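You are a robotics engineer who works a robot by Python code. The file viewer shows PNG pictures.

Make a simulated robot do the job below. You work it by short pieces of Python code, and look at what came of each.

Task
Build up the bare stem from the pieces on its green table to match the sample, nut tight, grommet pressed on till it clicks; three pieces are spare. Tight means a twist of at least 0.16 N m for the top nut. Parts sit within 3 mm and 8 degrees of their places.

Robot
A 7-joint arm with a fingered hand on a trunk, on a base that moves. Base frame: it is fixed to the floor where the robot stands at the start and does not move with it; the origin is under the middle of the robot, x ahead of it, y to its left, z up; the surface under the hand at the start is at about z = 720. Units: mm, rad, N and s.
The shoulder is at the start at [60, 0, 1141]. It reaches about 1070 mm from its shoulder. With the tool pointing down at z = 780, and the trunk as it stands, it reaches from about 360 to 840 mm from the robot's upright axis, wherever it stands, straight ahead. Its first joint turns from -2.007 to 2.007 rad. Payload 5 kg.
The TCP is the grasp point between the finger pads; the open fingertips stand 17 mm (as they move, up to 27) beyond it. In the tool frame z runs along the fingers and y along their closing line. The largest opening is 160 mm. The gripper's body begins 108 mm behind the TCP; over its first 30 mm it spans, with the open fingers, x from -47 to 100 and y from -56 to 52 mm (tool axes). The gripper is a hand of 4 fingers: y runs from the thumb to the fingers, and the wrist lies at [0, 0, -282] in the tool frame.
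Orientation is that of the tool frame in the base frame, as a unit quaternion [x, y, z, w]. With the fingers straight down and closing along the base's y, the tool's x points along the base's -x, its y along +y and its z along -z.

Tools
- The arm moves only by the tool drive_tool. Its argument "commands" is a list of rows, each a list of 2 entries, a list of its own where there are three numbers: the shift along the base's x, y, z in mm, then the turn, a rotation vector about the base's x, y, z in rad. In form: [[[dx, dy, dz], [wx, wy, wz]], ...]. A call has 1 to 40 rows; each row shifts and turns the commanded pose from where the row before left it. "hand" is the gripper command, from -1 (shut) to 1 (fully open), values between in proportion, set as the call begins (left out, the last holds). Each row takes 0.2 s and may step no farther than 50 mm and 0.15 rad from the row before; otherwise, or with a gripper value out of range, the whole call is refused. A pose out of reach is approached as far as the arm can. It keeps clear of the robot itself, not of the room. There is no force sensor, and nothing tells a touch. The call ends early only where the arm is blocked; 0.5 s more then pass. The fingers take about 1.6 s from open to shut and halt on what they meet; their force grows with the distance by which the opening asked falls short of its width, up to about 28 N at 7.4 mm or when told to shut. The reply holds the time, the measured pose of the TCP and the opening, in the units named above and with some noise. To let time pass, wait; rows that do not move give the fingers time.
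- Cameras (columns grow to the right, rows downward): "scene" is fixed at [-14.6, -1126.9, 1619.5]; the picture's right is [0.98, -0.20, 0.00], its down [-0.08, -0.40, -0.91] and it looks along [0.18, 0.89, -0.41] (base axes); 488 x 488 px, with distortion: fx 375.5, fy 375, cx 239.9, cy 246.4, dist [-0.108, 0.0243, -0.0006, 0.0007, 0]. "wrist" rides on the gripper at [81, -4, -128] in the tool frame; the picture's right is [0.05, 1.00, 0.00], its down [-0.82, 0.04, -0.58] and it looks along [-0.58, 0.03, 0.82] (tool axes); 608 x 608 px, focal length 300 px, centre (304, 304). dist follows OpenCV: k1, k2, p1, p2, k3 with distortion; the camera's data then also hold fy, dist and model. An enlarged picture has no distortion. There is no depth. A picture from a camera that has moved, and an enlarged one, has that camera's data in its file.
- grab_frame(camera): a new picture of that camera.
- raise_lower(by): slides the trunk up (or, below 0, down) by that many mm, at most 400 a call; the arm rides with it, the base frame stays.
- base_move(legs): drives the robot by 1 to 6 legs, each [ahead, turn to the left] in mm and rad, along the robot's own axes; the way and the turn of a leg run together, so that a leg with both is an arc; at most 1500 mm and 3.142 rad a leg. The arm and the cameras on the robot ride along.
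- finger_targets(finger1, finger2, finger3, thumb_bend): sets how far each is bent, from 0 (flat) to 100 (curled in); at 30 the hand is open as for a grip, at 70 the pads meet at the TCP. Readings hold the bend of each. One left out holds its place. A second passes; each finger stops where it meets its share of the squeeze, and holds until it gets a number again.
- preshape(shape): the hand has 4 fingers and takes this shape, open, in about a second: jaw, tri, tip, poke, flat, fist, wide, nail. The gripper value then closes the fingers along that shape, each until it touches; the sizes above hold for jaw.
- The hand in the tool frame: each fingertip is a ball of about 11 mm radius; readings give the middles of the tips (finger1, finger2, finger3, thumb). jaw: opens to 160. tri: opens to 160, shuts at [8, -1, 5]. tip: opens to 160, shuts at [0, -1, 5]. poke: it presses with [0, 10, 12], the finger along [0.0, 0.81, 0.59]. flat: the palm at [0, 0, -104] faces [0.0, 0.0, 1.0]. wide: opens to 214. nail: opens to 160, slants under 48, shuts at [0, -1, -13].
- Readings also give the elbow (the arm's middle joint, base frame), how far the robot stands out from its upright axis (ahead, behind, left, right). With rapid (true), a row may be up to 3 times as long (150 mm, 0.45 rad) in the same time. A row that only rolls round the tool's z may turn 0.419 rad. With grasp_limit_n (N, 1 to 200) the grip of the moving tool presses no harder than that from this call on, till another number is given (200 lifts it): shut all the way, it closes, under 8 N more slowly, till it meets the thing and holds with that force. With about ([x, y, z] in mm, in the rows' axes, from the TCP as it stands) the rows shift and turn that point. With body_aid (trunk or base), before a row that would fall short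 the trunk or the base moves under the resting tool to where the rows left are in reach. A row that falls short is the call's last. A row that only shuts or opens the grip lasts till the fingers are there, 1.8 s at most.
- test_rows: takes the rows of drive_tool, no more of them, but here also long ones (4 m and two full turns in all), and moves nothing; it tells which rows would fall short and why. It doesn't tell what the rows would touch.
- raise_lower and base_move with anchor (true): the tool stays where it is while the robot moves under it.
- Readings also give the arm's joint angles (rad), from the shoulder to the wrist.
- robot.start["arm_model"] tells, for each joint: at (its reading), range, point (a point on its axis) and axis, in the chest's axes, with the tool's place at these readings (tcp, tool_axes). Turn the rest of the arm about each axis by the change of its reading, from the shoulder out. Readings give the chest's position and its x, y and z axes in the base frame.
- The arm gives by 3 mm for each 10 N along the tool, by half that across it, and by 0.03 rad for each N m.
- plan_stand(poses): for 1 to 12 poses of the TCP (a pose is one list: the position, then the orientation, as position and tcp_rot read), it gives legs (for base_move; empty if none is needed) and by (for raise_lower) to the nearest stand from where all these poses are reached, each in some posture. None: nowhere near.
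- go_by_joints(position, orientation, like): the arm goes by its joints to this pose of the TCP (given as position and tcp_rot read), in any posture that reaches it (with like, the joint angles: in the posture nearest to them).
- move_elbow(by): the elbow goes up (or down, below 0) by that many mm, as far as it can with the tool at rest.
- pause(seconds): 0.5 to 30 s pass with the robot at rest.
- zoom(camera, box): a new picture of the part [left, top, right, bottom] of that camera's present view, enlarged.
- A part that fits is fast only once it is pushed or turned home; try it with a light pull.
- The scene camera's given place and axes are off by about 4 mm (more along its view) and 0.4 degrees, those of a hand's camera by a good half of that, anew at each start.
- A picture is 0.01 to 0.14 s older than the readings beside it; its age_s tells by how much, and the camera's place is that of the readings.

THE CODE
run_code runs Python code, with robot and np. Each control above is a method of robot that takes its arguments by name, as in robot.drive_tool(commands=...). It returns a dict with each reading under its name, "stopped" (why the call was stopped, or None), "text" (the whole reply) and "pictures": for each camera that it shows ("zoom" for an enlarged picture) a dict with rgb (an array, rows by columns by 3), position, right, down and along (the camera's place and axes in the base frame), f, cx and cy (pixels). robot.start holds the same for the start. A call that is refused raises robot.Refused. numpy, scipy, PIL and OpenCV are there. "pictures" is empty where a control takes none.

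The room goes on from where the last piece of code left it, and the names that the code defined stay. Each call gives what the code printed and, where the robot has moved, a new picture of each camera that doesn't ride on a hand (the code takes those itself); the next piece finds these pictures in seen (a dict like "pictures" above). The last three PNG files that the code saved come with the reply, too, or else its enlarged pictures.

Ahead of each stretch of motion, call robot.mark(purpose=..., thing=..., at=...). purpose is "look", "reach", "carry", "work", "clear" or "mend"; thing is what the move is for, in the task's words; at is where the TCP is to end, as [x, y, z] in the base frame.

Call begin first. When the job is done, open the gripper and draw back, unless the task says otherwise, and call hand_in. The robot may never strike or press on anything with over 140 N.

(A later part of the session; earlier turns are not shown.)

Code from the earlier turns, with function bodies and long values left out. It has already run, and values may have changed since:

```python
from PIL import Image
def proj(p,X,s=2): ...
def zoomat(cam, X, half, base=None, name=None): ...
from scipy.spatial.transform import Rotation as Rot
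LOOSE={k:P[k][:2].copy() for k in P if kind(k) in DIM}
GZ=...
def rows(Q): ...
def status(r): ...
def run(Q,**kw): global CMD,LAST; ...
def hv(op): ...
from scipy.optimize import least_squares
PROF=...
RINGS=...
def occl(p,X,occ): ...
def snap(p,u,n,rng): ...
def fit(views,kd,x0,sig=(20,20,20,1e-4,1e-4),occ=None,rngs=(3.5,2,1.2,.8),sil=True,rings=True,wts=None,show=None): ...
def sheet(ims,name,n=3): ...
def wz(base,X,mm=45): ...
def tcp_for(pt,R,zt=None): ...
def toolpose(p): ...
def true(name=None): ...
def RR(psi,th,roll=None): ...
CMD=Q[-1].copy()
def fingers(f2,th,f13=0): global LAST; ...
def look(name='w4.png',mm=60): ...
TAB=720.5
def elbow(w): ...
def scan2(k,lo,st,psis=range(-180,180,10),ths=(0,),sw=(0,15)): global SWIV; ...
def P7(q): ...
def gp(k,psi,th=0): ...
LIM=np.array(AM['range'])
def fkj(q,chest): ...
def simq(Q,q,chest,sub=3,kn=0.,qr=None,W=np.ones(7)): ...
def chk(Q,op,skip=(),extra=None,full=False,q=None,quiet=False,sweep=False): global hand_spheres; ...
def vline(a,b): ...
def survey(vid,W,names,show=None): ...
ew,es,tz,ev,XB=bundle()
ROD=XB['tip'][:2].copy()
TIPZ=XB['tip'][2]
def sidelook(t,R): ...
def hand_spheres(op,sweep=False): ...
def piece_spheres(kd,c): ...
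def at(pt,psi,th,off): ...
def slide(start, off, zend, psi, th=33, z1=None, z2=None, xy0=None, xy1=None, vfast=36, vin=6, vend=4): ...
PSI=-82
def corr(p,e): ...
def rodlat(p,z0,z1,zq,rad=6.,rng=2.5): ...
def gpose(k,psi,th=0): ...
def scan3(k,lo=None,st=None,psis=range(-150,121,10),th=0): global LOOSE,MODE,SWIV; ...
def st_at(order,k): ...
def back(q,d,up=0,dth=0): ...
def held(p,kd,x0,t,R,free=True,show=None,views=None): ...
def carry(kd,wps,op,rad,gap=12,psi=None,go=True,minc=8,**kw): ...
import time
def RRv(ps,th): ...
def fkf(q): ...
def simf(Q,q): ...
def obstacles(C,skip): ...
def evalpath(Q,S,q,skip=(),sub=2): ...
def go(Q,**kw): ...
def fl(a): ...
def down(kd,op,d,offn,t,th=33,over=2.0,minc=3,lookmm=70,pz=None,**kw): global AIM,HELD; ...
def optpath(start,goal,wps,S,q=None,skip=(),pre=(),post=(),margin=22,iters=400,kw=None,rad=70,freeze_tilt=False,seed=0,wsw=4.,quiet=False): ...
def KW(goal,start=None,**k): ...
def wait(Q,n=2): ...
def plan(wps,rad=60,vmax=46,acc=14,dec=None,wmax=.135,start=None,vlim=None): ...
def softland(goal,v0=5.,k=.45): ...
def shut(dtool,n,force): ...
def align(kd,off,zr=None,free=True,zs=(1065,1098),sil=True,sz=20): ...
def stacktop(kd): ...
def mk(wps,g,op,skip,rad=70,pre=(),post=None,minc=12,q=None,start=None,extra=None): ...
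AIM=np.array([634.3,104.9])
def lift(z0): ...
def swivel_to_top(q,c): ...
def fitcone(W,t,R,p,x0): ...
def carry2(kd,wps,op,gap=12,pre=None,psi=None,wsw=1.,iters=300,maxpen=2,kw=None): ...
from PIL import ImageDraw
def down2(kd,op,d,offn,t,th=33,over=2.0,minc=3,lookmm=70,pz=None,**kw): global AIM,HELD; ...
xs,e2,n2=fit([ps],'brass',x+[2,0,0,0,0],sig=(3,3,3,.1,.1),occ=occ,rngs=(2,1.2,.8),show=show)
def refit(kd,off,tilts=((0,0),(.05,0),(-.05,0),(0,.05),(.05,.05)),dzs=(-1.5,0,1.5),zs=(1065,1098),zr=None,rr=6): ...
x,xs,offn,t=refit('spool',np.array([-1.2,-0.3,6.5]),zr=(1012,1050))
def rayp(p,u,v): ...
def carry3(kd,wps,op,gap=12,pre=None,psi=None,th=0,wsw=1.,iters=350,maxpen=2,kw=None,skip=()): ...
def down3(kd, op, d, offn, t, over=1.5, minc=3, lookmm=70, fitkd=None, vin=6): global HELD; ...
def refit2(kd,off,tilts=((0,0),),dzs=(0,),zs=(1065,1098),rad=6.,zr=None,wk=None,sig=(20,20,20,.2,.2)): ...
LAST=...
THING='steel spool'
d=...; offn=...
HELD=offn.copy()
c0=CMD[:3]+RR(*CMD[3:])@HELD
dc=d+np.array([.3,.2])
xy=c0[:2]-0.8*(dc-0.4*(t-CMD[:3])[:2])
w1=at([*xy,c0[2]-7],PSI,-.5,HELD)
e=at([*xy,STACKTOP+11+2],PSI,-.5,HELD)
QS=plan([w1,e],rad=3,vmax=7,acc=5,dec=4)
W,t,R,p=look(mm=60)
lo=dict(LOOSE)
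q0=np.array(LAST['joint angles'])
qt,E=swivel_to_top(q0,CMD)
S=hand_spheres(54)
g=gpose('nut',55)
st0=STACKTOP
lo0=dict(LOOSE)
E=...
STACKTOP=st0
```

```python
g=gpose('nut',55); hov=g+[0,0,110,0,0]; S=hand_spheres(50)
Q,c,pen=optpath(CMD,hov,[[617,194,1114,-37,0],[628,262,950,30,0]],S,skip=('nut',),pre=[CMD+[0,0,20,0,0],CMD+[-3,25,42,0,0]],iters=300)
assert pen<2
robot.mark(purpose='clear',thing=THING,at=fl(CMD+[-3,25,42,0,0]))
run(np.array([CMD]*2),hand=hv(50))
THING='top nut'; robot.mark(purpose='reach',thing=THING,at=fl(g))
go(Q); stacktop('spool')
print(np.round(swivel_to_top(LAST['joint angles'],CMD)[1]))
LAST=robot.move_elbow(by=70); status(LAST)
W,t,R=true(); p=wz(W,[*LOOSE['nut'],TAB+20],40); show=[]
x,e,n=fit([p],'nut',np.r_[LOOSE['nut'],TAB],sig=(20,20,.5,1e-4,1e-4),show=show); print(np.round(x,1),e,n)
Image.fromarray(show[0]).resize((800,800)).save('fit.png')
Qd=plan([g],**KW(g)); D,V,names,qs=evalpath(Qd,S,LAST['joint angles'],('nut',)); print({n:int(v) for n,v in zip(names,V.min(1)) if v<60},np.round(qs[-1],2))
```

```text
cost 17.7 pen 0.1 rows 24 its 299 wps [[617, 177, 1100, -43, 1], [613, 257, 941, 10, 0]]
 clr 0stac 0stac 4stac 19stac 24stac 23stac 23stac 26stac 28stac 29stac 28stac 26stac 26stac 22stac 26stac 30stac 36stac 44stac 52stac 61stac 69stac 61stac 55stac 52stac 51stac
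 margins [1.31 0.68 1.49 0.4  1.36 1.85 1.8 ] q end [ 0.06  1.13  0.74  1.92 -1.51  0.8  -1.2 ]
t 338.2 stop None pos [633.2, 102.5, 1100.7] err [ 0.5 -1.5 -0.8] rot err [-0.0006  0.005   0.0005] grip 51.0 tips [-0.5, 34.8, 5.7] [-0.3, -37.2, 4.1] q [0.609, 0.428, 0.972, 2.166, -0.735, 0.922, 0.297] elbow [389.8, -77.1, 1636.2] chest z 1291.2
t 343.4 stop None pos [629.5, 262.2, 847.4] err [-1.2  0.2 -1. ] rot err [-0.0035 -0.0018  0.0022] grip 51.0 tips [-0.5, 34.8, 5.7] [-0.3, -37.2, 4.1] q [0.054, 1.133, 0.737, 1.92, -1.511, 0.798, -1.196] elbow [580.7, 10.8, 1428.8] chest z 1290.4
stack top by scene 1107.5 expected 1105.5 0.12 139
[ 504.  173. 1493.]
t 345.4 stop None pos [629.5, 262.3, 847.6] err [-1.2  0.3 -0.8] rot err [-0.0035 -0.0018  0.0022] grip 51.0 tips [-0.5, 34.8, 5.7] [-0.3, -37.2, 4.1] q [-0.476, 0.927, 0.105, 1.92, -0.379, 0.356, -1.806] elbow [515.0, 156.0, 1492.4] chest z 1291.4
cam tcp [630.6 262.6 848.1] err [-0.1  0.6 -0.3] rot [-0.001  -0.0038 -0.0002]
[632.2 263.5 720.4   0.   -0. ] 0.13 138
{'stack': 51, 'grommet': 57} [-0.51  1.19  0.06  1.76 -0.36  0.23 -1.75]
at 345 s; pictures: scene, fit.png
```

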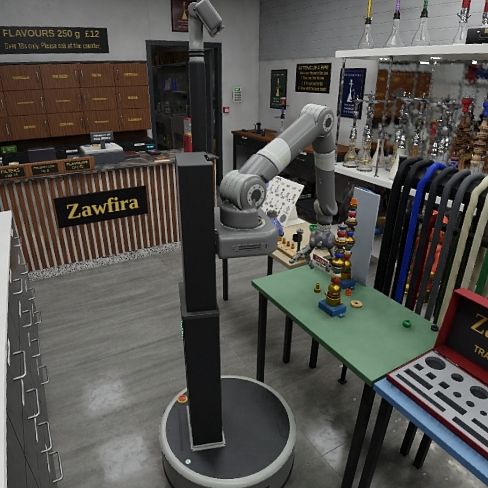

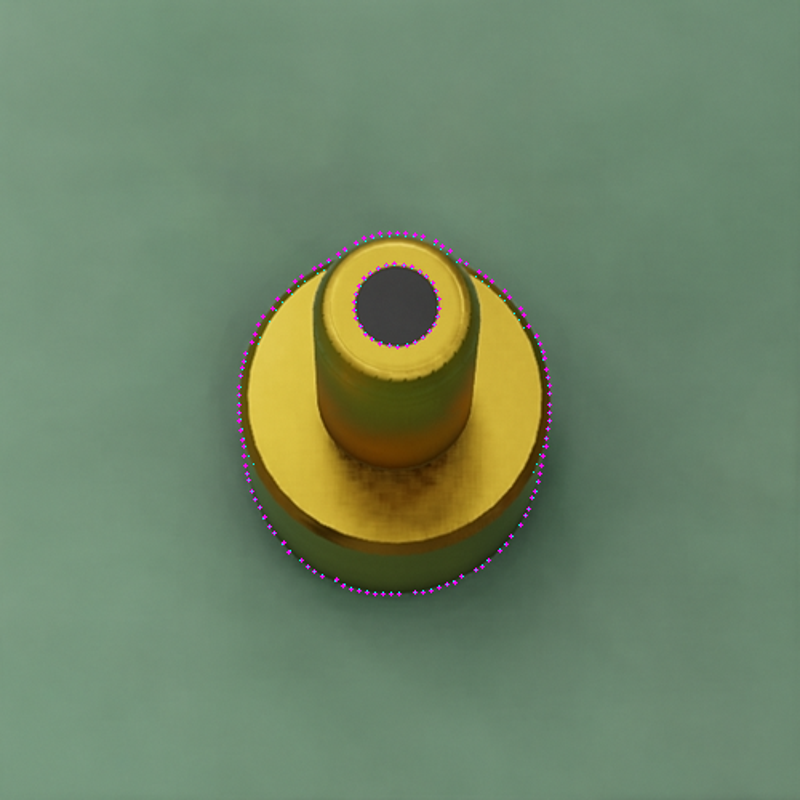

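```python
LOOSE['nut']=np.array([632.2,263.0]); g=at([*LOOSE['nut'],TAB+12.5],55,0,np.array([0,-.6,5.2]))
go(plan([g],**KW(g)))
W,t,R,p=look(mm=50); show=[]; x=held(p,'nut',np.r_[LOOSE['nut'],TAB,0,0],t,R,free=False,show=show); off=R.T@(x[:3]+[0,0,12.5]-t); print('pinch level in tool',np.round(off,1))
Image.fromarray(show[0]).resize((800,800)).save('fit.png')
```

```text
t 347.4 stop None pos [631.6, 262.4, 738.8] err [-0.1 -0.9  0.6] rot err [-0.0018 -0.0009  0.0005] grip 51.1 tips [-0.5, 34.8, 5.7] [-0.3, -37.2, 4.1] q [-0.508, 1.194, 0.068, 1.758, -0.389, 0.234, -1.733] elbow [546.2, 182.7, 1398.0] chest z 1291.4
cam tcp [631.8 262.1 738.8] err [ 0.1 -1.2  0.6] rot [-0.0008 -0.0014 -0.0006]
nut [632.2 263.2 719. ] tilt deg [-0.  0.] 0.14 138 tips over its bottom [14.  15.8] centre in tool [-1.1  0.3 -0.2]
pinch level in tool [-1.1  0.3  7.3]
at 347 s; pictures: scene, w4.png, fit.png
```

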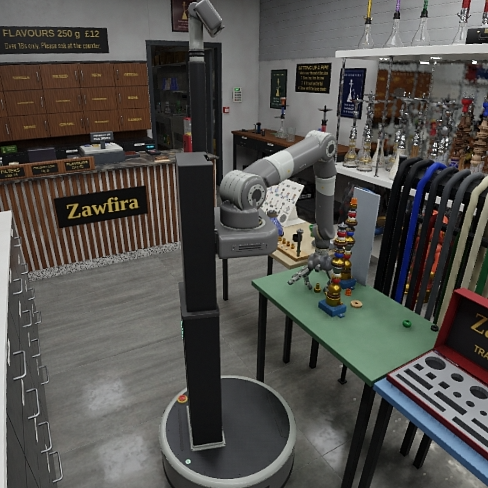

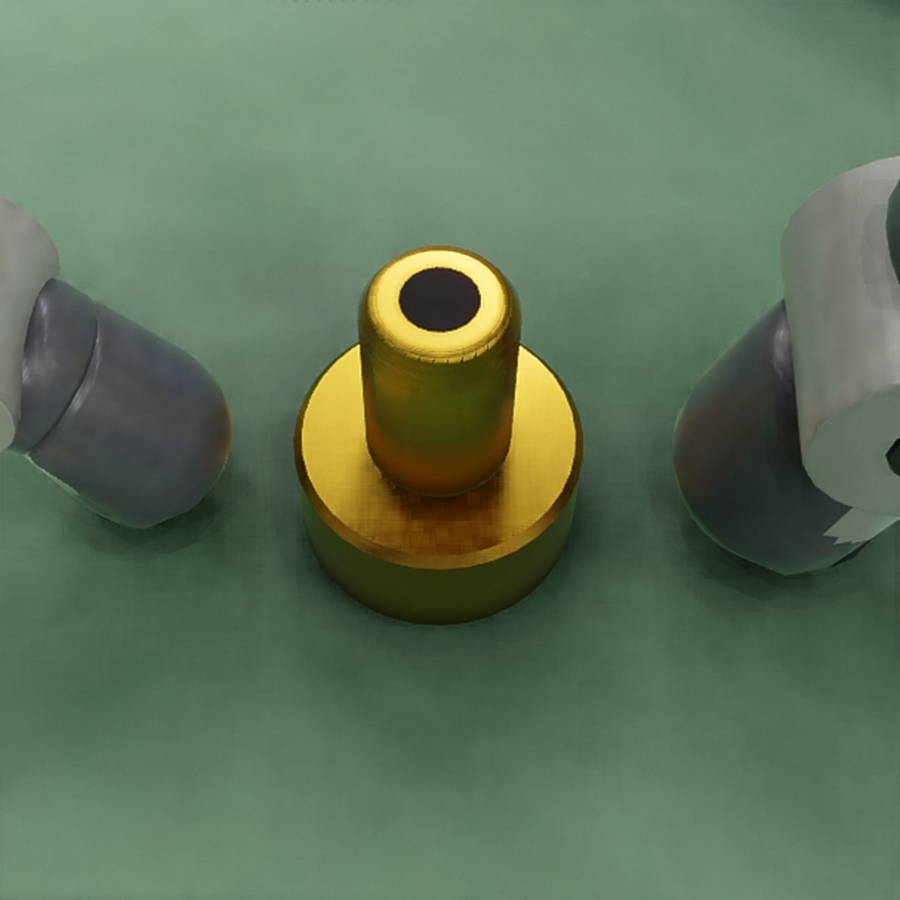

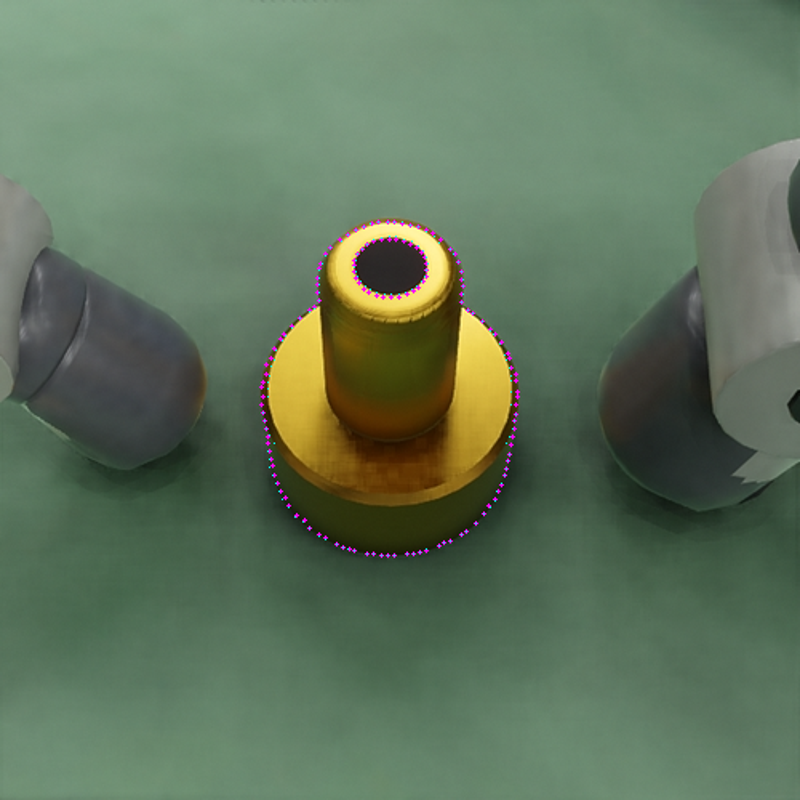

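```python
p=wz(W,[*LOOSE['nut'],TAB+18],28)
def ringpts(p,c,r,z,a0,a1,rg,n=40):
    v=np.array(p['position'])[:2]-c[:2]; b=np.arctan2(v[1],v[0]); a=b+np.radians(np.linspace(a0,a1,n))
    X=np.stack([c[0]+r*np.cos(a),c[1]+r*np.sin(a),np.full(n,z)],1); T=np.stack([-np.sin(a),np.cos(a),0*a],1)
    u=proj(p,X,1); tu=proj(p,X+T*.1,1)-u; N=np.stack([tu[:,1],-tu[:,0]],1); N/=np.linalg.norm(N,axis=1)[:,None]
    ppm=p['f']/((X[0]-p['position'])@np.array(p['along'])); e,ok=snap(p,u,N,rg*ppm); return e[ok]
def backz(p,e,z):
    D=np.array(p['along'])+np.outer((e[:,0]-p['cx'])/p['f'],p['right'])+np.outer((e[:,1]-p['cy'])/p['f'],p['down']); o=np.array(p['position'])
    return o+D*((z-o[2])/D[:,2])[:,None]
def circ(P):
    f=lambda v:np.hypot(P[:,0]-v[0],P[:,1]-v[1])-v[2]
    s=least_squares(f,np.r_[P[:,:2].mean(0),10],loss='soft_l1',f_scale=.05); return np.round(s.x,2),round(float(np.median(abs(s.fun))),3),len(P)
c=np.array([632.2,263.2]); z0=719.0
E={'top':ringpts(p,c,15,z0+16,-125,125,.7),'cham':ringpts(p,c,16,z0+15,-50,50,.5),'dot':ringpts(p,c,4,z0+40,-180,171,.8),'bot':ringpts(p,c,16,z0+1,-65,65,.9)}
for k,zs_ in (('top',(735,736,737)),('cham',(734,735,736)),('dot',(757,759,761)),('bot',(720.5,721.5))):
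    print(k,[(z,circ(backz(p,E[k],z))) for z in zs_])
im=Image.fromarray(np.clip(p['rgb']*1.3,0,255).astype(np.uint8)); dr=ImageDraw.Draw(im)
for k in E:
    for u,v in E[k]: dr.point([u,v],fill='cyan')
im.rotate(180).resize((1000,1000)).save('fit.png')
zoomat('scene',[*LOOSE['nut'],TAB+20],9,name='h.png')
```

```text
top [(735, (array([632.27, 263.36,  15.14]), 0.014, 40)), (736, (array([631.94, 262.83,  15.02]), 0.014, 40)), (737, (array([631.6 , 262.3 ,  14.91]), 0.014, 40))]
cham [(734, (array([632.27, 263.33,  16.14]), 0.018, 40)), (735, (array([631.94, 262.8 ,  16.02]), 0.018, 40)), (736, (array([631.61, 262.28,  15.9 ]), 0.018, 40))]
dot [(757, (array([633.29, 264.84,   4.05]), 0.015, 40)), (759, (array([632.47, 263.54,   3.98]), 0.015, 40)), (761, (array([631.66, 262.24,   3.9 ]), 0.015, 40))]
bot [(720.5, (array([632.01, 263.  ,  15.98]), 0.028, 40)), (721.5, (array([631.71, 262.53,  15.87]), 0.027, 40))]
at 347 s; pictures: fit.png, h.png
```

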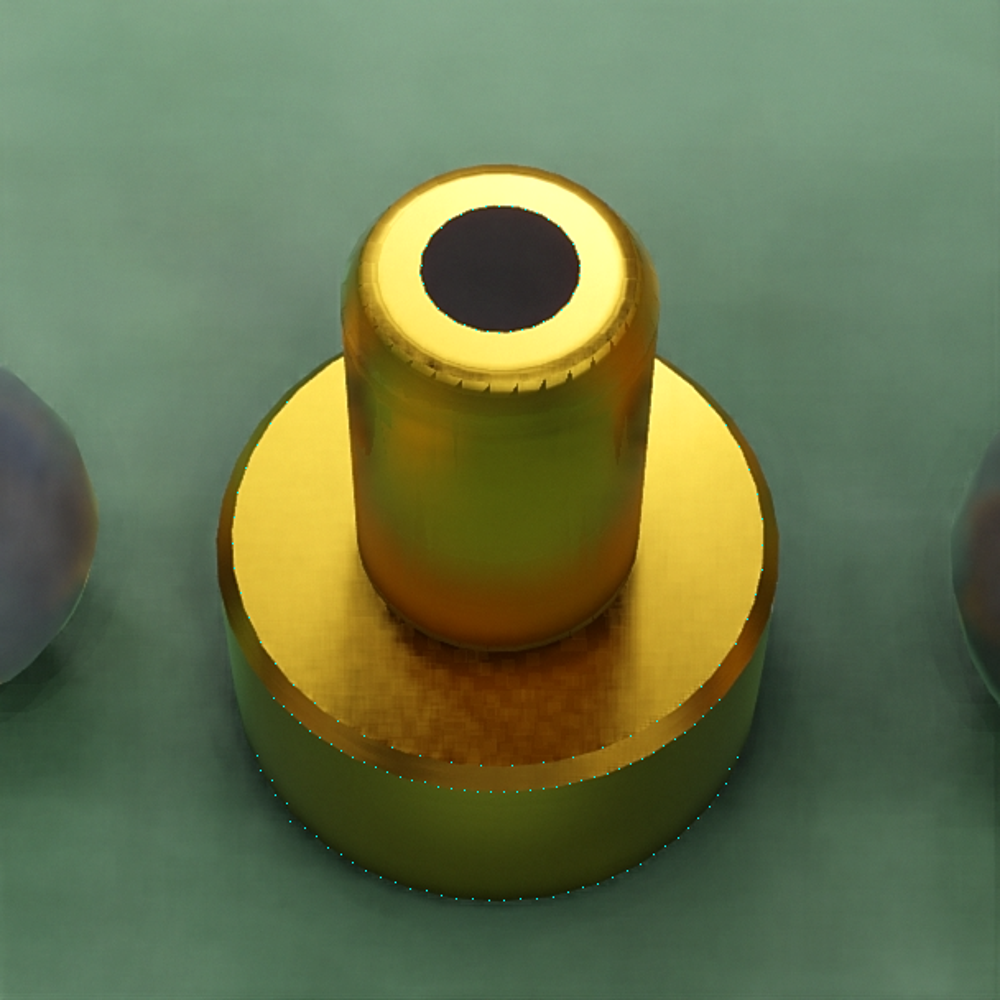

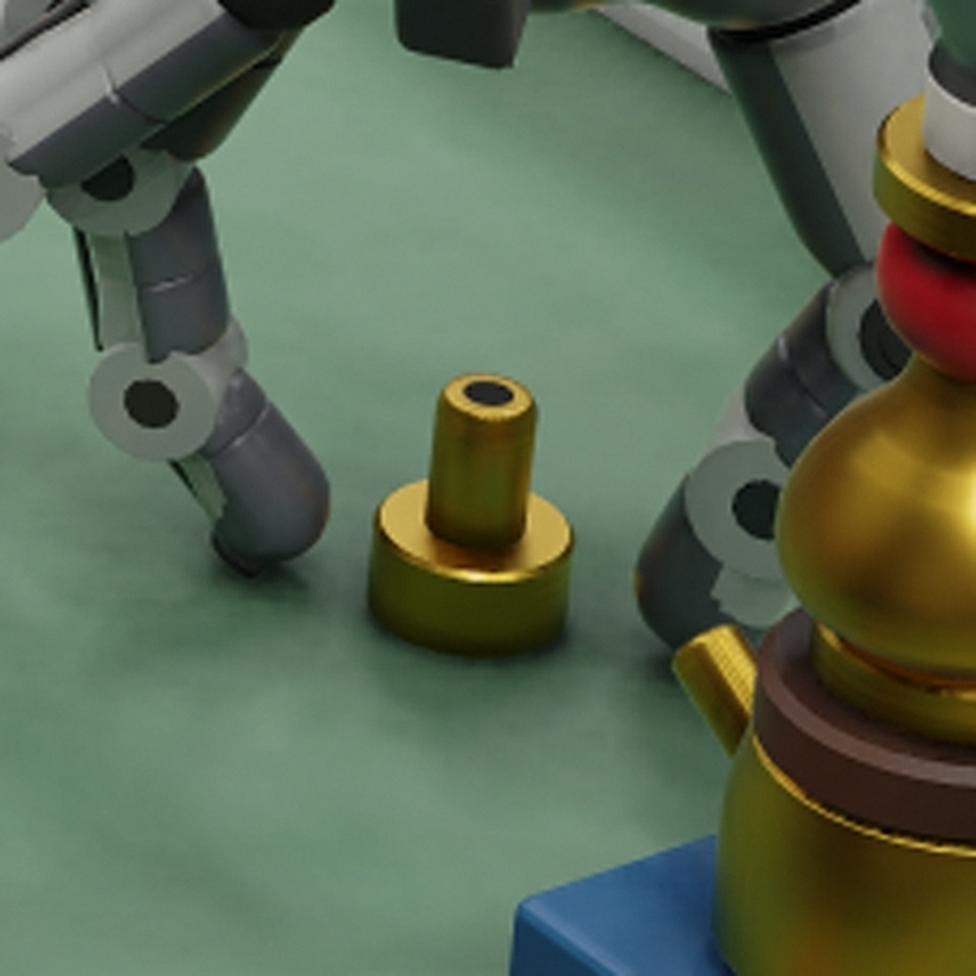

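```python
NR=[(15,16,-120,120),(16,15,-50,50),(3.95,40.2,-180,171),(16,1,-55,55)]
def nutfit(p,x0,occ=None,sig=(20,20,20,.2,.2),rgs=(2.,1.,.5),rings=None,show=None):
    # x: centre of the nut's bottom face, tilt about base x and y
    rings=rings or NR; x0=np.array(x0,float); x=x0.copy()
    W_=lambda x,M:M@Rot.from_rotvec([x[3],x[4],0]).as_matrix().T+x[:3]
    for k,rg in enumerate(rgs):
        v=np.array(p['position'])[:2]-x[:2]; b=np.arctan2(v[1],v[0]); M=[];T=[]
        for j,(r,z,a0,a1) in enumerate(rings):
            if rg>1.2 and j==1: continue
            a=b+np.radians(np.linspace(a0,a1,40)); M.append(np.stack([r*np.cos(a),r*np.sin(a),0*a+z],1)); T.append(np.stack([-np.sin(a),np.cos(a),0*a],1))
        M=np.vstack(M);T=np.vstack(T); X=W_(x,M); u=proj(p,X,1); tu=proj(p,W_(x,M+.1*T),1)-u; N=np.stack([tu[:,1],-tu[:,0]],1); N/=np.linalg.norm(N,axis=1)[:,None]
        ppm=p['f']/((x[:3]-p['position'])@np.array(p['along'])); e,ok=snap(p,u,N,rg*ppm); ok&=~occl(p,X,occ); M,N,e=M[ok],N[ok],e[ok]; sc=max(.08,rg*.15)
        res=lambda x:((proj(p,W_(x,M),1)-e)*N).sum(1)/ppm
        def f(x):
            r_=res(x); return np.r_[np.sign(r_)*sc*np.sqrt(np.log1p((r_/sc)**2)),(x-x0)/np.array(sig)*.5]
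        x=least_squares(f,x,x_scale=[1,1,1,.03,.03]).x
    if show is not None:
        im=Image.fromarray(np.clip(p['rgb']*1.2,0,255).astype(np.uint8)); dr=ImageDraw.Draw(im)
        for u,v in proj(p,W_(x,M),1): dr.ellipse([u-1,v-1,u+1,v+1],fill='magenta')
        show.append(np.array(im.rotate(180) if p['along'][2]<-.6 else im))
    return x,round(float(np.median(abs(res(x)))),3),len(M)
def nutlook(off,name='fit.png',rgs=(2.,1.,.5),sig=(20,20,20,.2,.2),tilt=(0,0)):
    W,t,R=true(); p=wz(W,t+R@(np.array(off)-[0,0,18]),32); tp=[t+R@np.array(a) for a in LAST['fingertips']]; occ=np.array([[*tp[1],12.5],[*tp[3],14.5]]); show=[]
    x,e,n=nutfit(p,np.r_[t+R@np.array(off),tilt],occ=occ,show=show,rgs=rgs,sig=sig); o=R.T@(x[:3]-t); ax=R.T@Rot.from_rotvec([x[3],x[4],0]).as_matrix()[:,2]
    print('nut bottom',np.round(x[:3],2),'tilt',np.round(np.degrees(x[3:]),2),e,n,'in tool',np.round(o,2),'axis in tool deg',np.round(np.degrees(ax[:2]),2))
    Image.fromarray(show[0]).resize((800,800),Image.LANCZOS).save(name); return x,o,t,R,p
x,o,t,R,p=nutlook([-.6,.3,18.7])
r=shut((-0.5,0.5,0.3),4,10)
if 25<r['grip_width']<34:
    robot.mark(purpose='carry',thing=THING,at=[float(AIM[0]),float(AIM[1]),1140.])
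    run(np.array([CMD+[0,0,z,0,0] for z in (0,2,6,12)]))
x,o,t,R,p=nutlook([0,-.5,19],rgs=(3,2,1,.5))
```

```text
cam tcp [631.8 262.1 738.8] err [ 0.1 -1.2  0.6] rot [-0.0008 -0.0014 -0.0006]
nut bottom [631.85 262.78 720.13] tilt [0.15 0.12] 0.021 160 in tool [-0.56  0.38 18.68] axis in tool deg [ 0.04 -0.28]
t 349.1 stop None pos [632.3, 263.6, 739.1] err [ 0.7 -0.4  1.2] rot err [-0.0026 -0.0036  0.0005] grip 29.2 tips [-0.8, 24.3, 5.6] [-0.6, -26.2, 3.7] q [-0.511, 1.194, 0.066, 1.756, -0.389, 0.234, -1.73] elbow [544.5, 185.2, 1397.3] chest z 1291.3
[7.0, 63.0, 8.0, 63.0]
t 350.2 stop None pos [631.0, 265.3, 748.1] err [-0.6  1.3 -1.8] rot err [-0.0026 -0.0036  0.0005] grip 28.4 tips [0.0, 25.5, 5.6] [-0.6, -26.2, 3.7] q [-0.522, 1.168, 0.056, 1.775, -0.33, 0.237, -1.782] elbow [538.9, 186.2, 1407.3] chest z 1290.6
cam tcp [632.4 263.6 748.1] err [ 0.8 -0.4 -1.8] rot [-0.     -0.0042 -0.0009]
nut bottom [632.51 262.8  728.64] tilt [-0.18 -0.43] 0.019 142 in tool [ 0.63 -0.49 19.44] axis in tool deg [-0.04  0.26]
at 350 s; pictures: scene, fit.png
```

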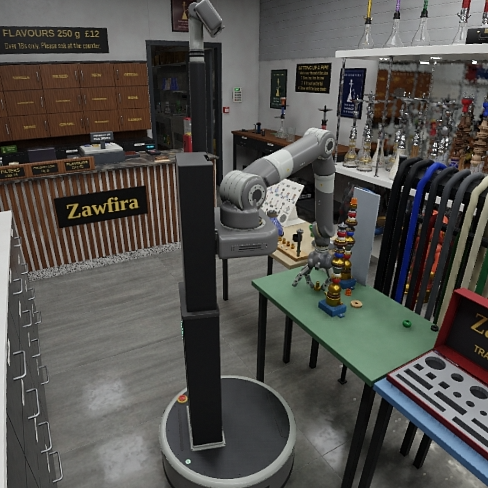

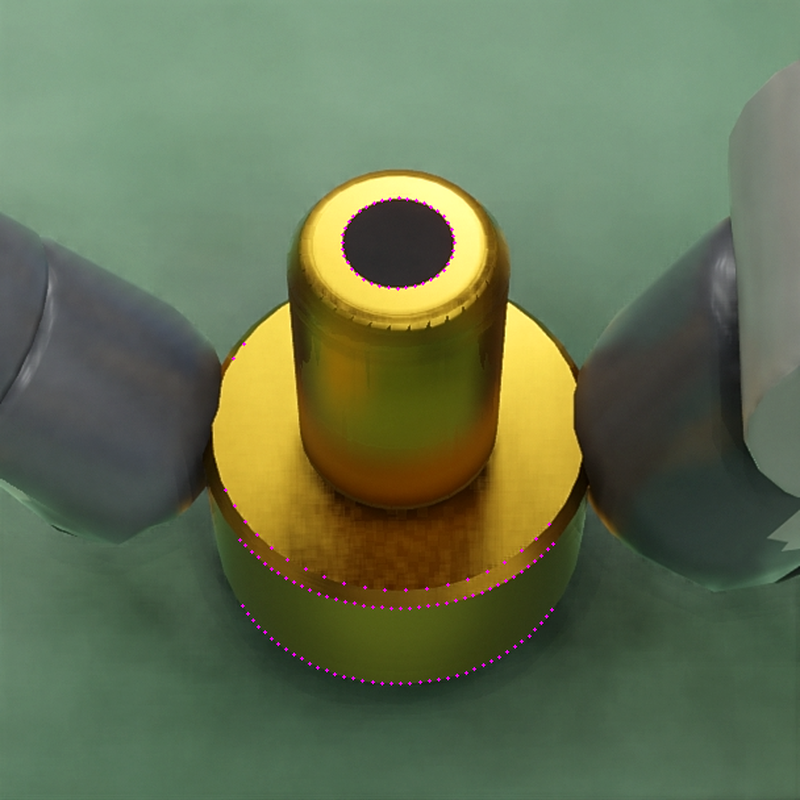

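```python
LOOSE.pop('nut'); NOFF=o.copy(); time.sleep(1.); x,o,t,R,p=nutlook(NOFF)
def nutS(off): return np.array([[off[0]+8*np.cos(a),off[1]+8*np.sin(a),off[2]-8,9] for a in np.linspace(0,2*np.pi,8,endpoint=False)])
S=np.vstack([hand_spheres(29,True),nutS(NOFF)])
for psi in (75,85):
    top=at([635.0,104.2,TIPZ+24],psi,0,NOFF)
    Q,c,pen=optpath(CMD,top,[[625,245,950,60,0],[632,160,1160,psi-4,0]],S,pre=[CMD+[0,0,45,0,0]],post=[top+[0,0,14,0,0]],kw=dict(vmax=42,acc=9,dec=7),freeze_tilt=True,wsw=1.,iters=300)
    print(robot.test_rows(commands=rows(Q))['text'][:100])
```

```text
cam tcp [632.4 263.6 748.1] err [ 0.8 -0.4 -1.8] rot [-0.     -0.0042 -0.0009]
nut bottom [632.53 262.82 728.61] tilt [-0.19 -0.43] 0.018 142 in tool [ 0.61 -0.5  19.48] axis in tool deg [-0.04  0.27]
cost 13.9 pen 0.0 rows 17 its 299 wps [[621, 234, 982, 69, 0], [621, 162, 1140, 70, 0]]
 clr 53stac 53stac 52stac 51stac 47stac 40stac 32stac 31stac 22stac 35stac 48stac 34stac 22stac 24rod 23rod 29rod 26rod 23rod
 margins [1.44 0.47 2.22 0.44 2.43 1.82 0.15] q end [ 0.05  0.17  0.32  2.11 -0.34  1.03 -2.85]
every row is in reach
fingertips at the last pose, as now bent (base frame): [[528.0, 101.0, 1162.0]
cost 51.3 pen 34.9 rows 17 its 299 wps [[561, 186, 1009, 92, 0], [627, 161, 1140, 74, 0]]
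 clr 53stac 53stac 52stac 50stac 43stac 33stac 24stac 26stac 24stac 36stac 34stac 25stac 19stac 23stac 23rod 29rod 26rod 23rod
 margins [ 1.44  0.48  2.12  0.29  2.34  1.82 -0.  ] q end [ 0.15  0.17  0.42  2.11 -0.37  1.03 -3.  ]
every row is in reach
fingertips at the last pose, as now bent (base frame): [[530.0, 83.0, 1162.0],
at 350 s; pictures: scene, fit.png
```

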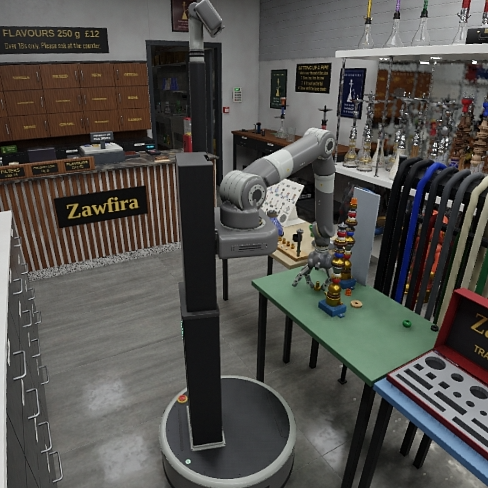

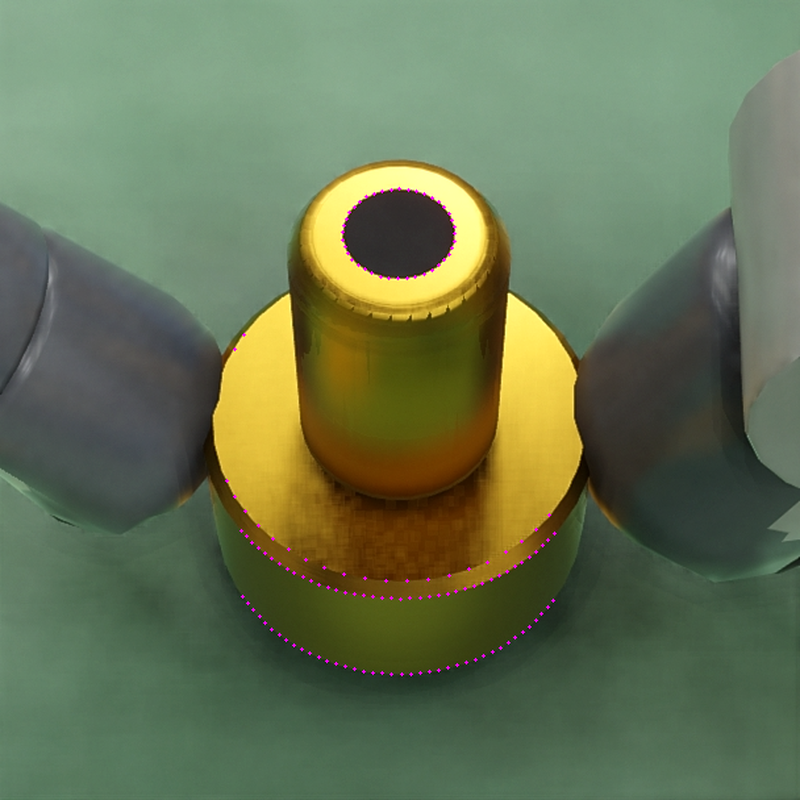

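```python
top=at([635.0,104.2,TIPZ+28],74,0,NOFF)
Q,c,pen=optpath(CMD,top,[[621,234,982,66,0],[621,162,1145,70,0]],S,pre=[CMD+[0,0,45,0,0]],post=[top+[0,0,10,0,0]],kw=dict(vmax=42,acc=9,dec=7),freeze_tilt=True,wsw=1.,iters=200)
assert pen<1
robot.mark(purpose='carry',thing=THING,at=fl(top-[0,0,28,0,0])); go(Q)
x,o,t,R,p=nutlook(NOFF)
W,t,R=true(); pw=wz(W,[*ROD,1118],30); Image.fromarray(pw['rgb'][::-1,::-1]).resize((1000,1000),Image.LANCZOS).save('w4.png')
ps=corr(zoomat('scene',[*ROD,1140],14,name='h.png'),es)
```

```text
cost 13.6 pen 0.0 rows 17 its 199 wps [[623, 224, 991, 59, 0], [621, 162, 1141, 70, 0]]
 clr 53stac 53stac 52stac 51stac 48stac 41stac 35stac 35stac 27stac 38stac 42stac 30stac 21stac 25rod 23rod 29rod 30rod 27rod
 margins [1.44 0.47 2.24 0.44 2.48 1.81 0.16] q end [ 0.02  0.16  0.29  2.1  -0.34  1.04 -2.84]
t 354.1 stop None pos [632.3, 103.6, 1168.0] err [-2.4 -1.3  0.6] rot err [-0.0068  0.0024 -0.0001] grip 28.5 tips [-0.3, 23.7, 5.7] [0.1, -25.1, 4.0] q [0.038, 0.155, 0.311, 2.107, -0.346, 1.04, -2.831] elbow [314.0, 7.4, 1667.1] chest z 1290.4
cam tcp [ 633.6  104.4 1169. ] err [-1.1 -0.5  1.5] rot [-0.0044 -0.0005 -0.0002]
nut bottom [ 634.14  103.41 1150.16] tilt [-0.12 -0.29] 0.019 139 in tool [ 0.7 -0.8 18.8] axis in tool deg [0.21 0.22]
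cam tcp [ 633.6  104.4 1169. ] err [-1.1 -0.5  1.5] rot [-0.0044 -0.0005 -0.0002]
at 354 s; pictures: scene, fit.png, w4.png, h.png
```

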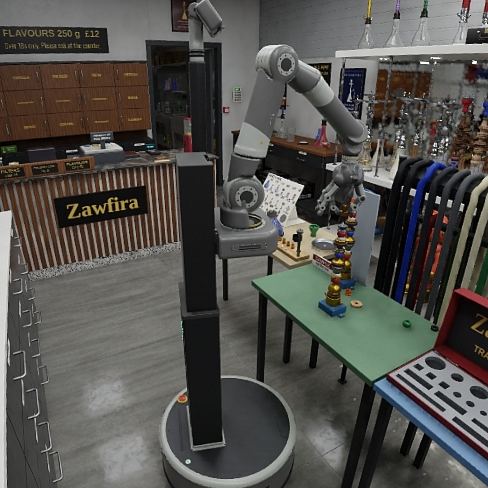

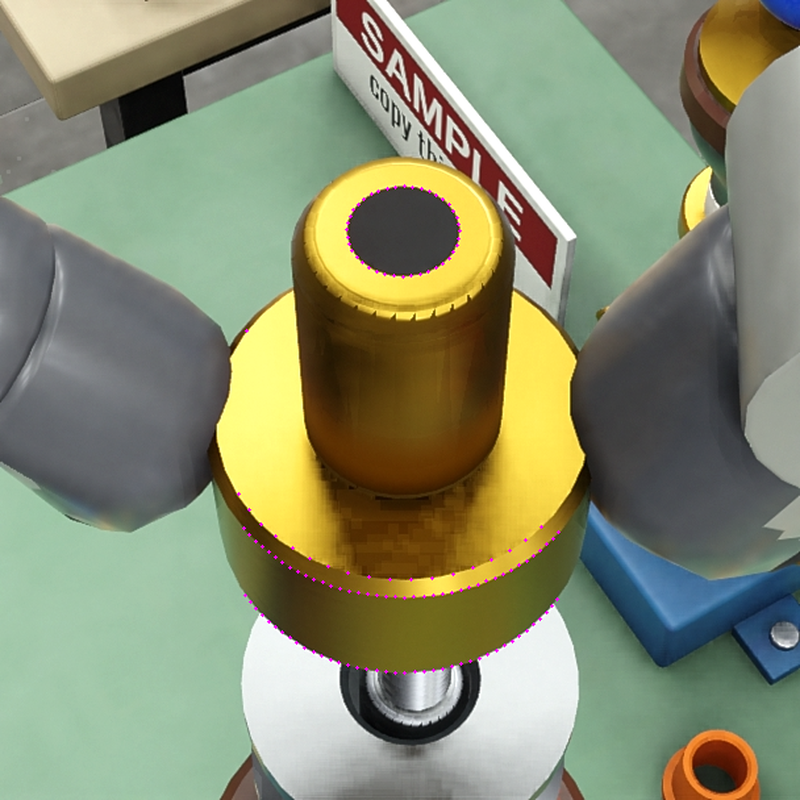

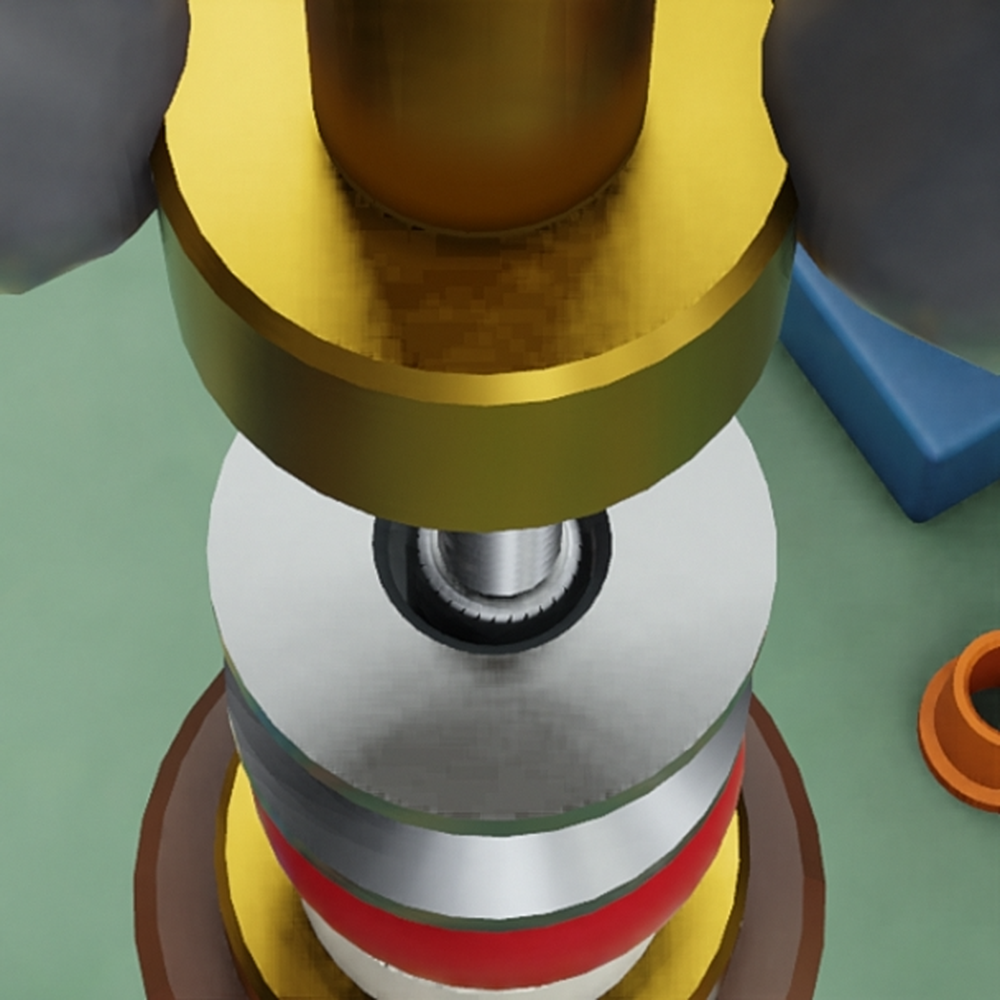

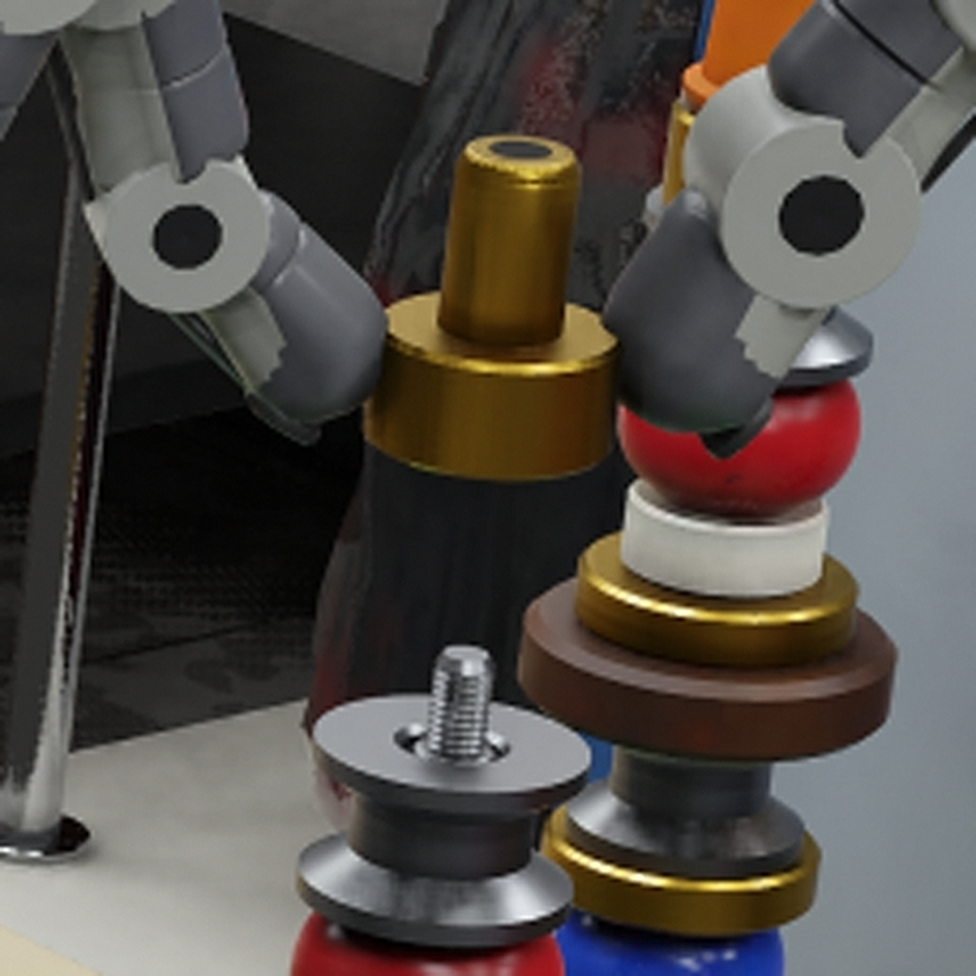

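```python
def measure_stud(show=True):
    W,t,R=true(); pw=wz(W,[*ROD,1106],24); tp=[t+R@np.array(a) for a in LAST['fingertips']]
    c=np.array([635.,103.6]); z=1106.
    for rg in (3,1.5,.6):
        e=ringpts(pw,c,18,z,-105,-45,rg,30); e=np.vstack([e,ringpts(pw,c,18,z,45,105,rg,30),ringpts(pw,c,18,z,-40,40,min(rg,.5),20)]) if rg<1 else np.vstack([e,ringpts(pw,c,18,z,45,105,rg,30)])
        e7=ringpts(pw,c,7.5,z,-90,90,min(rg,1.2),30)
        f=lambda v:np.r_[np.linalg.norm(backz(pw,e,v[2])[:,:2]-v[:2],axis=1)-18,(np.linalg.norm(backz(pw,e7,v[2])[:,:2]-v[:2],axis=1)-7.5)*.5]
        s=least_squares(f,np.r_[c,z],loss='cauchy',f_scale=max(.05,rg*.1)); c,z=s.x[:2],s.x[2]
    print('spool top (wrist)',np.round(s.x,2),round(float(np.median(abs(s.fun))),3),len(s.fun))
    return pw,c,z,e,e7
pw,c,z,e,e7=measure_stud()
pz_=wz(W,[*c,z-1],11); im=Image.fromarray(pz_['rgb']).resize((1216,1216),Image.LANCZOS); dr=ImageDraw.Draw(im)
for r_,zz,col in ((7.5,z,'magenta'),(4,z-1.5,'yellow'),(5,z-1.5,'red'),(6,z-2.5,'cyan')):
    a=np.linspace(0,2*np.pi,60); X=np.stack([c[0]+r_*np.cos(a),c[1]+r_*np.sin(a),0*a+zz],1)
    for u,v in proj(pz_,X,1)*2: dr.ellipse([u-1.5,v-1.5,u+1.5,v+1.5],fill=col)
im.rotate(180).resize((1000,1000)).save('w4.png')
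show=[]; tp=[t+R@np.array(a) for a in LAST['fingertips']]; occ=np.array([[*tp[1],12.5],[*tp[3],14.5]])
ps=corr(zoomat('scene',[*ROD,1145],13),es)
xs,e2,m2=fit([ps],'nut',np.r_[x[:3]+[1,0,0],0,0],sig=(3,.3,3,1e-4,1e-4),occ=occ,rngs=(3,2,1.2,.6),show=show); print('nut scene',np.round(xs[:3],2),e2,m2)
xp,e3,m3=fit([ps],'spool',np.r_[ROD,1085,0,0],sig=(3,.3,3,1e-4,1e-4),rngs=(2,1.2,.6),show=show); print('spool top scene',np.round(xp[:3]+[0,0,22],2),e3,m3)
n2,o2,s2,w2,k2=rodlat(ps,1109,1118,TIPZ,rad=4.,rng=1.5); print('stud lateral',round(o2,2),s2,w2,k2,'nut',round((xs[:2]-ROD)@n2[:2],2),'spool',round((xp[:2]-ROD)@n2[:2],2),n2)
sheet([np.array(Image.fromarray(a).resize((700,700))) for a in show],'fit.png',2)
pt=corr(zoomat('scene',[*ROD,1113],4),es); im=Image.fromarray(pt['rgb']).resize((976,976),Image.LANCZOS); dr=ImageDraw.Draw(im)
for zz in range(1104,1124,2):
    u,v=proj(pt,np.array([*ROD,zz]),1)*2; dr.ellipse([u-2,v-2,u+2,v+2],fill='red'); dr.text((u+5,v-5),str(zz),fill='yellow')
im.save('h.png')
```

```text
cam tcp [ 633.6  104.4 1169. ] err [-1.1 -0.5  1.5] rot [-0.0044 -0.0005 -0.0002]
spool top (wrist) [ 635.87  105.97 1106.52] 0.023 110
Traceback (most recent call last):
  File "code165", line 19, in <module>
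    xs,e2,m2=fit([ps],'nut',np.r_[x[:3]+[1,0,0],0,0],sig=(3,.3,3,1e-4,1e-4),occ=occ,rngs=(3,2,1.2,.6),show=show); print('nut scene',np.round(xs[:3],2),e2,m2)
             ~~~^^^^^^^^^^^^^^^^^^^^^^^^^^^^^^^^^^^^^^^^^^^^^^^^^^^^^^^^^^^^^^^^^^^^^^^^^^^^^^^^^^^^^^^^^^^^^^^^
  File "code18", line 56, in fit
    M,N=outline(p,kd,x,sil,rings); X=xf(x,M,h); ppm=p['f']/((x[:3]-p['position'])@np.array(p['along']))
        ~~~~~~~^^^^^^^^^^^^^^^^^^
  File "code18", line 27, in outline
    Cs=[circ(*a) for a in dprof(kd)]; U=[proj(p,xf(x,c,h),1) for c in Cs]; Uall=np.vstack(U); lo=Uall.min(0)-5; sc=900/(Uall.max(0)+5-lo).max()
        ~~~~^^^^
TypeError: circ() takes 1 positional argument but 2 were given
at 354 s; pictures: w4.png
```

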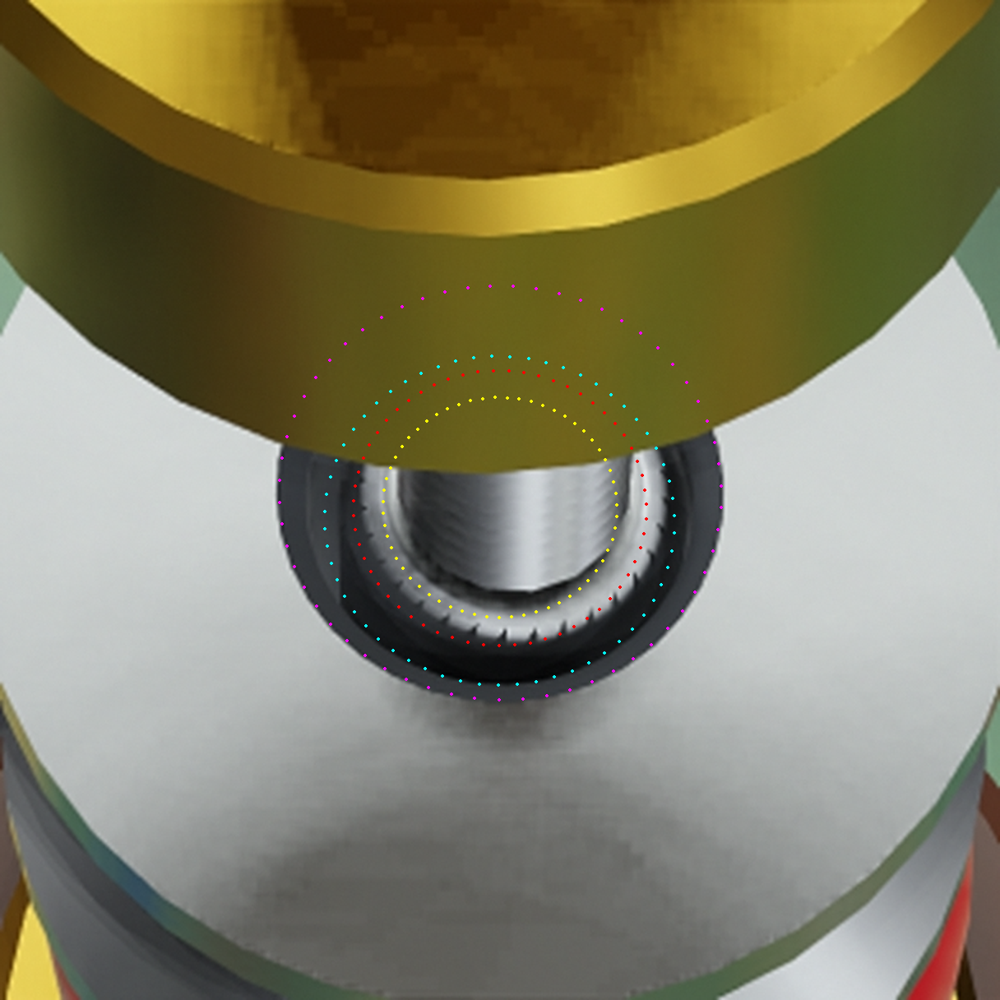

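```python
circfit=circ
def circ(r,z,n=72):
    a=np.linspace(0,2*np.pi,n,endpoint=False); return np.stack([r*np.cos(a),r*np.sin(a),np.full(n,float(z))],1)
PROF['nut']=[(15,0),(16,1),(16,15),(15,16),(8,16.1),(8,37.5),(6.7,40)]; RINGS['nut']=[(3.95,40.2)]
def scene_nut(x,name='fit.png',spool=True):
    show=[]; W,t,R=true(); tp=[t+R@np.array(a) for a in LAST['fingertips']]; occ=np.array([[*tp[1],12.5],[*tp[3],14.5]])
    ps=corr(zoomat('scene',[*ROD,(x[2]+40+1090)/2],13),es)
    xs,e2,m2=fit([ps],'nut',np.r_[x[0]+1,103.6,x[2]+.5,0,0],sig=(3,.1,3,1e-4,1e-4),occ=occ,rngs=(3,2,1.2,.6),show=show); n2=np.array([.882,-.471])
    print('nut scene',np.round(xs[:3],2),e2,m2,'lateral',round((xs[:2]-ROD)@n2,2))
    if spool:
        xp,e3,m3=fit([ps],'spool',np.r_[ROD,1085,0,0],sig=(3,.1,3,1e-4,1e-4),rngs=(2,1.2,.6),show=show); print('spool top scene',np.round(xp[:3]+[0,0,22],2),e3,m3,'lateral',round((xp[:2]-ROD)@n2,2))
    sheet([np.array(Image.fromarray(a).resize((700,700))) for a in show],name,2); return xs,ps
xs,ps=scene_nut(x)
n2,o2,s2,w2,k2=rodlat(ps,1109,1118,TIPZ,rad=4.,rng=1.5); print('stud lateral',round(o2,2),s2,w2,k2,n2)
pt=corr(zoomat('scene',[*ROD,1113],4),es); im=Image.fromarray(pt['rgb']).resize((976,976),Image.LANCZOS); dr=ImageDraw.Draw(im); k=976/pt['rgb'].shape[0]
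for zz in range(1104,1124,2):
    u,v=proj(pt,np.array([*ROD,zz]),1)*k; dr.ellipse([u-2,v-2,u+2,v+2],fill='red'); dr.text((u+5,v-5),str(zz),fill='yellow')
im.save('h.png')
```

```text
cam tcp [ 633.6  104.4 1169. ] err [-1.1 -0.5  1.5] rot [-0.0044 -0.0005 -0.0002]
nut scene [ 634.56  103.6  1150.02] 0.07 99 lateral -0.99
spool top scene [ 635.57  103.57 1107.51] 0.07 126 lateral -0.08
stud lateral 0.16 0.09 -0.23 32 [ 0.8839847  -0.46751582  0.        ]
at 354 s; pictures: fit.png, h.png
```

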